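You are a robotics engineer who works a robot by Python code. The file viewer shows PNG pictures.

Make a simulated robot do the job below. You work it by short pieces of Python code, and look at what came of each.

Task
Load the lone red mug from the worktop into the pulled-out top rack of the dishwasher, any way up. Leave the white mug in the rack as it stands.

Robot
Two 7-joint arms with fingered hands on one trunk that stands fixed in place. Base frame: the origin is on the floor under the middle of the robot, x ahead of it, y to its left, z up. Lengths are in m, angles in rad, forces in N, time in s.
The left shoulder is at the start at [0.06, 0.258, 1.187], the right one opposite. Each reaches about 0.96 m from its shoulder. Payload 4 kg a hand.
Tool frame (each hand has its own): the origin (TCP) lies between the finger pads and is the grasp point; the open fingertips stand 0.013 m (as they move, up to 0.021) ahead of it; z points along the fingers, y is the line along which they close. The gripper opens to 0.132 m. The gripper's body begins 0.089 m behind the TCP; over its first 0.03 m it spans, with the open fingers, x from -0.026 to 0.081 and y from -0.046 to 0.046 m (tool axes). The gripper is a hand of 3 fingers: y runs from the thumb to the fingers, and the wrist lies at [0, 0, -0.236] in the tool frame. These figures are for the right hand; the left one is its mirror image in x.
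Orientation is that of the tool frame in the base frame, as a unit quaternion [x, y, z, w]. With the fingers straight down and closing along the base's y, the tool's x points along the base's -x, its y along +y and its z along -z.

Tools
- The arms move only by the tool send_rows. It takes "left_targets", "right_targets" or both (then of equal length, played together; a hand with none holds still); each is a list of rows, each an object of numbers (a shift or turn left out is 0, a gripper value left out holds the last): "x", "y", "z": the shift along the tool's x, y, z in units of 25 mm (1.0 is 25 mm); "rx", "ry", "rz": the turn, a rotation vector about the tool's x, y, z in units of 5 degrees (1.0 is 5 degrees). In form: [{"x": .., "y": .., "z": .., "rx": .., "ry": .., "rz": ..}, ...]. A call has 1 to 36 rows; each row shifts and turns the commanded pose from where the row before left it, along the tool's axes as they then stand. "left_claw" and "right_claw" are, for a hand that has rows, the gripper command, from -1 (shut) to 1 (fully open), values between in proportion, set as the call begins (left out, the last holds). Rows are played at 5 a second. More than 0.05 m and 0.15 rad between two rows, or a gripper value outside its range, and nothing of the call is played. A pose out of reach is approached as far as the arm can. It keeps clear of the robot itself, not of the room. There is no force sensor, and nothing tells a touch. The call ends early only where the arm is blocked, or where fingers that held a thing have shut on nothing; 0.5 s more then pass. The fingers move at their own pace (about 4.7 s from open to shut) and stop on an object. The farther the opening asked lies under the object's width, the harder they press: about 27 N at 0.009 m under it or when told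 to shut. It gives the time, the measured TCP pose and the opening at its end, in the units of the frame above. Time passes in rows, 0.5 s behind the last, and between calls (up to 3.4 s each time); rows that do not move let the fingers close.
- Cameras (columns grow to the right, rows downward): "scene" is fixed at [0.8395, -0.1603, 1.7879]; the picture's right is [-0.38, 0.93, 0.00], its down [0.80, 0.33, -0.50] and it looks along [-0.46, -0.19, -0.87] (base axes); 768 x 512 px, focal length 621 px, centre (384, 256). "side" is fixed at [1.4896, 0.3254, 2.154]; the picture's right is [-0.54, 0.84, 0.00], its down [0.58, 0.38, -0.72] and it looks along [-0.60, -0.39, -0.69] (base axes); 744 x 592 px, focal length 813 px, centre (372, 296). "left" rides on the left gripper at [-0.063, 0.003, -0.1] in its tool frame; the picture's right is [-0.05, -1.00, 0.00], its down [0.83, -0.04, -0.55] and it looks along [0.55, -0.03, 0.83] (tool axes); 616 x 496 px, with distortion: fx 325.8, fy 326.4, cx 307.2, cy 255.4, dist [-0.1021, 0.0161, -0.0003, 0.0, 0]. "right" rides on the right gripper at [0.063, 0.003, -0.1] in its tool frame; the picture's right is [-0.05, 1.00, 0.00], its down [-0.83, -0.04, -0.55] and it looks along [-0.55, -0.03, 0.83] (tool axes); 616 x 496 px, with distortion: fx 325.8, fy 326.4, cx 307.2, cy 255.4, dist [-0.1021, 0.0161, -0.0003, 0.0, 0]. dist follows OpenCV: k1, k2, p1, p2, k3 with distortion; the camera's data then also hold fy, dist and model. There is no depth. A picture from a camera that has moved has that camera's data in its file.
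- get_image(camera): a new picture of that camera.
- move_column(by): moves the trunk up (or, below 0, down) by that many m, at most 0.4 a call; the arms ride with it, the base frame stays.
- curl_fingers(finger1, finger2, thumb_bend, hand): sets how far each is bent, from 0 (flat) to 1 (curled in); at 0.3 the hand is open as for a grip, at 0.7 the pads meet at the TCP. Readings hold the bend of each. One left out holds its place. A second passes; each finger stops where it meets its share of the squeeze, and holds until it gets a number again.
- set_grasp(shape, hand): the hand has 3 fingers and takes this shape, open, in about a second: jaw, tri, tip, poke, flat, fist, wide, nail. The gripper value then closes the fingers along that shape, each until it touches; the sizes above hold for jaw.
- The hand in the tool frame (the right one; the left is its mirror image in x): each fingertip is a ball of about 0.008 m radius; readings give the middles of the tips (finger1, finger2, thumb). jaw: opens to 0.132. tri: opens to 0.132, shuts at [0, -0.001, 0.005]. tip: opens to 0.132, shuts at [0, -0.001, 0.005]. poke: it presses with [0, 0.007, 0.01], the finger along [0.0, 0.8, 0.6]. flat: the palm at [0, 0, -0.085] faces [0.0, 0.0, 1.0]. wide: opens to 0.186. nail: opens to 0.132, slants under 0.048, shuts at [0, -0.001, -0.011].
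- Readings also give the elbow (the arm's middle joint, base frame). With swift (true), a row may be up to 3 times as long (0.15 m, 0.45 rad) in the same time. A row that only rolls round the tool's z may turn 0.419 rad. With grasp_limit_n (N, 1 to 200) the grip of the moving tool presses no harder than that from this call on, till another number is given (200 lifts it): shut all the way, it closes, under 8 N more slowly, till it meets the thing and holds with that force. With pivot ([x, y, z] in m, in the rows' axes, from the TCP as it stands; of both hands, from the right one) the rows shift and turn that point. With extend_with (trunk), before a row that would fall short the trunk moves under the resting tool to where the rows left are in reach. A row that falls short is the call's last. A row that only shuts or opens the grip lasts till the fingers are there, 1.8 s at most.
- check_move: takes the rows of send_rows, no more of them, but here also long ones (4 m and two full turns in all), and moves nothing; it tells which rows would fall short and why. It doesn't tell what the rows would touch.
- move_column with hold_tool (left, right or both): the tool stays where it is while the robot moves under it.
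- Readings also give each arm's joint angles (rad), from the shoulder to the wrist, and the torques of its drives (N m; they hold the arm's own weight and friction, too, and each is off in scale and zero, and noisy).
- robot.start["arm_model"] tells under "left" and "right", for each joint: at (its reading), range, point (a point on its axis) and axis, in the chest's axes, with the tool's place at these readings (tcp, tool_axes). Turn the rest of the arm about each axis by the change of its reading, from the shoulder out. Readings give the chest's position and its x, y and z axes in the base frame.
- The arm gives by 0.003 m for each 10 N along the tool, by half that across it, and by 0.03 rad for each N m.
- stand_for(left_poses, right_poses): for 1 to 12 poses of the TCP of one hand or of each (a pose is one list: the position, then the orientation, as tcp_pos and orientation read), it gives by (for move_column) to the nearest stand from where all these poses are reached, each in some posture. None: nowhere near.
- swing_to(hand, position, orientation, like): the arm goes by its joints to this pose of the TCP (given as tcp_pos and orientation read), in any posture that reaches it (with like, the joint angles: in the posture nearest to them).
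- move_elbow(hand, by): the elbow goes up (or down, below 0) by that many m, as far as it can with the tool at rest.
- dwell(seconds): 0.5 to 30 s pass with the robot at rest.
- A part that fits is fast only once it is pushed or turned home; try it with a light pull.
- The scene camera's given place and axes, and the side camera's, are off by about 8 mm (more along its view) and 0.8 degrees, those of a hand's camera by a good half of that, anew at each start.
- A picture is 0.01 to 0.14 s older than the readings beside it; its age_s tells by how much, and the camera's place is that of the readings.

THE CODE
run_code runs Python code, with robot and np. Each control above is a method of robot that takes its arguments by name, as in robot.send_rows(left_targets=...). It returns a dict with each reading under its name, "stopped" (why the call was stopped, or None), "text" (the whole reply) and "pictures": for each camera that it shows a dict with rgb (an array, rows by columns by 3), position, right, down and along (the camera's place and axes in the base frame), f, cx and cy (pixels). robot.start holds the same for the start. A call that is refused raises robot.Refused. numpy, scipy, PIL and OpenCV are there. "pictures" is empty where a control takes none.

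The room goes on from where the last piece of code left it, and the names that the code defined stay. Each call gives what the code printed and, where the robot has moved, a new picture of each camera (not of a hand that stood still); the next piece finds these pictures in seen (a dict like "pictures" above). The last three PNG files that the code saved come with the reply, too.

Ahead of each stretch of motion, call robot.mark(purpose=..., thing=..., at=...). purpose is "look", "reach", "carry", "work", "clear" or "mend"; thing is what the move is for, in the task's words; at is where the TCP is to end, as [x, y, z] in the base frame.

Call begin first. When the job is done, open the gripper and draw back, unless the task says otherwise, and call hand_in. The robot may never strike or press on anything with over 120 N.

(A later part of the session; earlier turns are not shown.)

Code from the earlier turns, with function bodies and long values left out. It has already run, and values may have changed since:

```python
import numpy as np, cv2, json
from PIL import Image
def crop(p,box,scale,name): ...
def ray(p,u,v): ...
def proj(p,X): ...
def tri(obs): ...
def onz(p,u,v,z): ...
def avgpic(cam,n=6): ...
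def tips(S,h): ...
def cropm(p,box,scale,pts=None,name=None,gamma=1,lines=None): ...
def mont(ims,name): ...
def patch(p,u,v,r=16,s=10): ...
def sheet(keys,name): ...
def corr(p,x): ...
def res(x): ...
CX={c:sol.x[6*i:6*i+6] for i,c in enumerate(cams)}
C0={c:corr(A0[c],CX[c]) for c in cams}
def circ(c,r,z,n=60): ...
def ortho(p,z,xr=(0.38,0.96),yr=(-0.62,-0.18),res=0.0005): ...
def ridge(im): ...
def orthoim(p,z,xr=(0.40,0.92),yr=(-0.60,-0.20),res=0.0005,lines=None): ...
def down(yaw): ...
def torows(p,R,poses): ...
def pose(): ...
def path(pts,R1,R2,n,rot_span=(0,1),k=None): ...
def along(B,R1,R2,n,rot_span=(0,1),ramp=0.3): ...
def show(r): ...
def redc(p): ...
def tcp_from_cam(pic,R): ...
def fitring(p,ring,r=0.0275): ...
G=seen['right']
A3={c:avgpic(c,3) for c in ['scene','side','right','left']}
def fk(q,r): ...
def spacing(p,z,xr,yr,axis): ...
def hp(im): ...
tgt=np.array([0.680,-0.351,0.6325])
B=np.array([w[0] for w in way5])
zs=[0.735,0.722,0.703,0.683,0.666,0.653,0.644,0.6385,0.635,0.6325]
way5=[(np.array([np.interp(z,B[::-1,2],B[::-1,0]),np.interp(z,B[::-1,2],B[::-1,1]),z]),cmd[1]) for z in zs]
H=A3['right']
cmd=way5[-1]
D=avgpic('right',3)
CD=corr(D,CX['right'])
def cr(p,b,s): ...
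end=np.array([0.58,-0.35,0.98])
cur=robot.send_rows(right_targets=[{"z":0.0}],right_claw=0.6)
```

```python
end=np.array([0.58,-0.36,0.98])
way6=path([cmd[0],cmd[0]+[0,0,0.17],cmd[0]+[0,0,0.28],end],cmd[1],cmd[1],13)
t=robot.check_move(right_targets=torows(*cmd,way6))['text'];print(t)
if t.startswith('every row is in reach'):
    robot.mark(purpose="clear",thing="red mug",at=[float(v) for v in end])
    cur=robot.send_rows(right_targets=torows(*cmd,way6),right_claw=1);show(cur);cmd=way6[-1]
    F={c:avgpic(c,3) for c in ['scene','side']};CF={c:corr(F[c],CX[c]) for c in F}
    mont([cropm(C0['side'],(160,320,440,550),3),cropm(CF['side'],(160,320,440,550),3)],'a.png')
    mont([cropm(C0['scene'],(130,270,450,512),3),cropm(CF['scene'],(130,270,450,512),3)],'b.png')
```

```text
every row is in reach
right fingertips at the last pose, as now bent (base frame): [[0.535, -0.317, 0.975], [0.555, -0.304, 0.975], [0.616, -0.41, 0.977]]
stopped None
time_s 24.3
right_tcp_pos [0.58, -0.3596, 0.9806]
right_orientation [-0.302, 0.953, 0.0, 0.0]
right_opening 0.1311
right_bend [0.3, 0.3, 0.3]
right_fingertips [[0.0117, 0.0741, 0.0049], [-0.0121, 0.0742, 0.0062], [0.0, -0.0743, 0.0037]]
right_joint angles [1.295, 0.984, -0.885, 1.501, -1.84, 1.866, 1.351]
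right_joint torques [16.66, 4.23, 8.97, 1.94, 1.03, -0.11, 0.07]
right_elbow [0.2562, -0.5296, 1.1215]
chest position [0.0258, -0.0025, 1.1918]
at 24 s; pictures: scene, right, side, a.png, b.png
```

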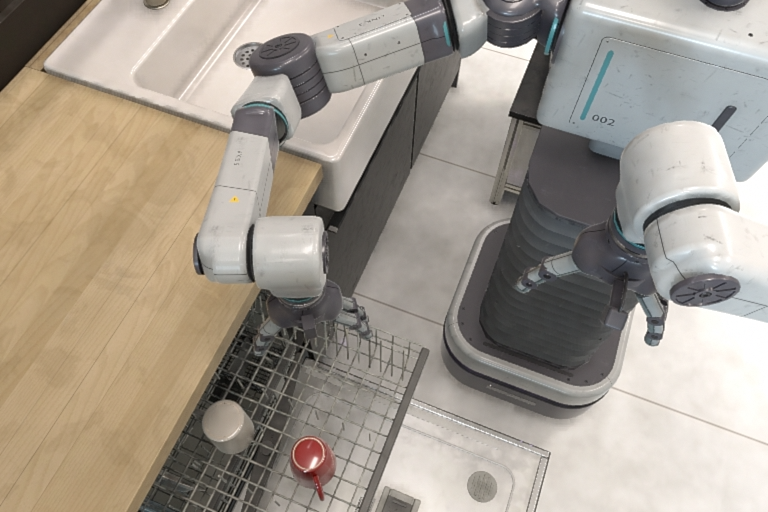

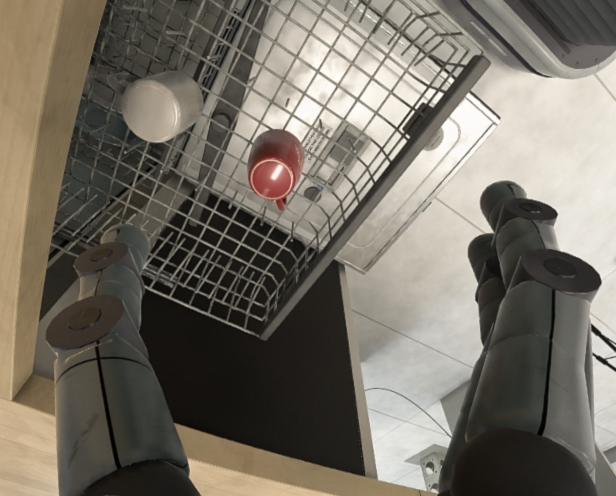

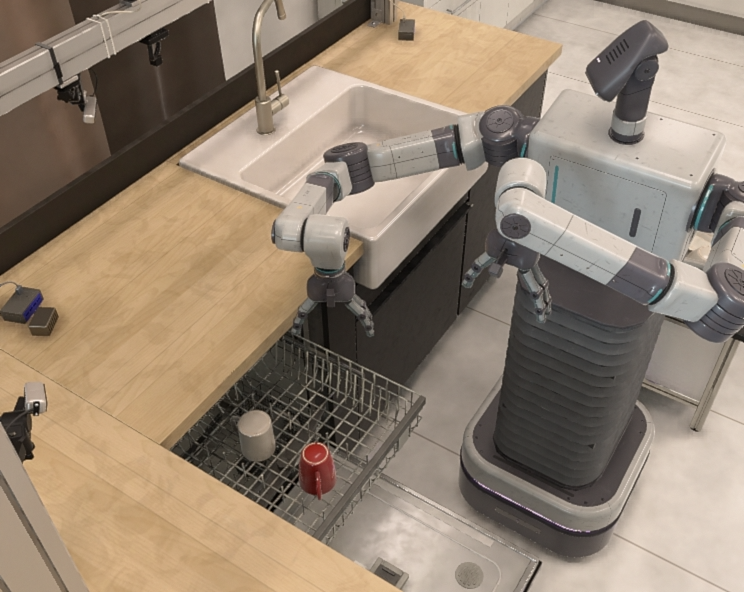

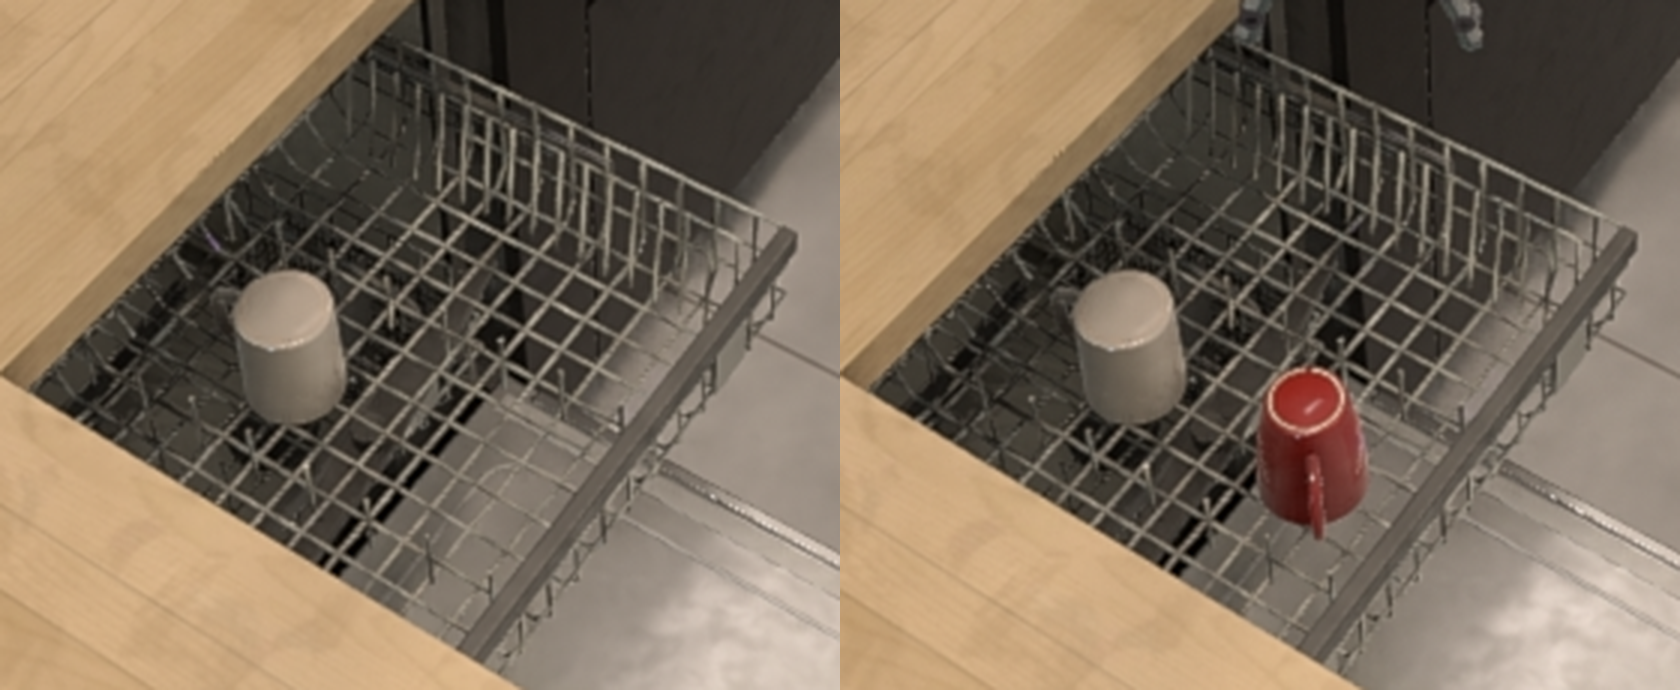

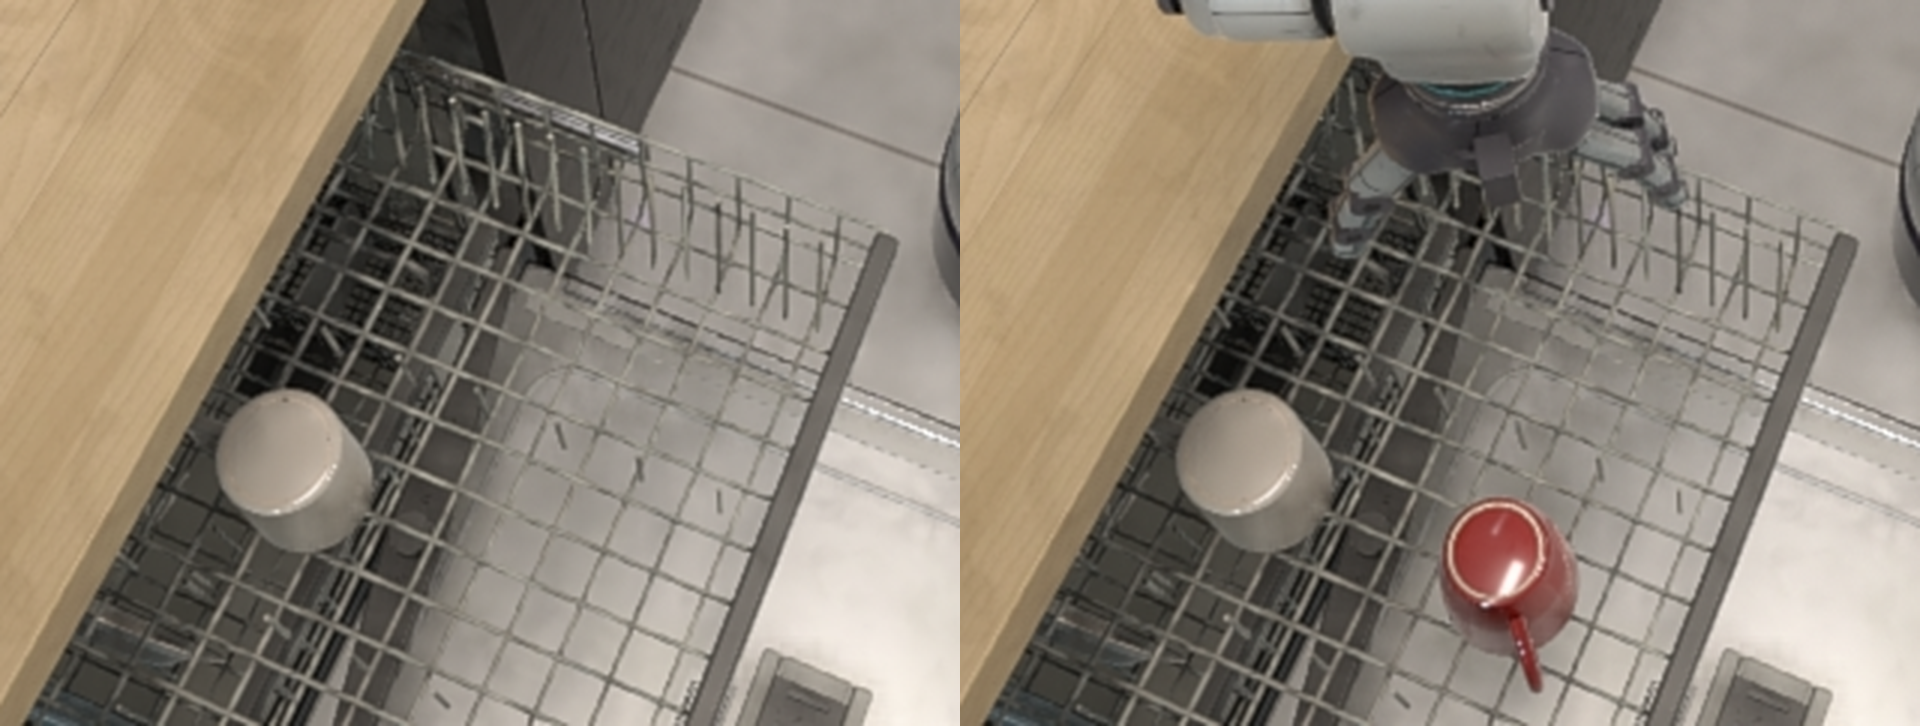

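Request:
hand_in()

```text
Handed in.
```

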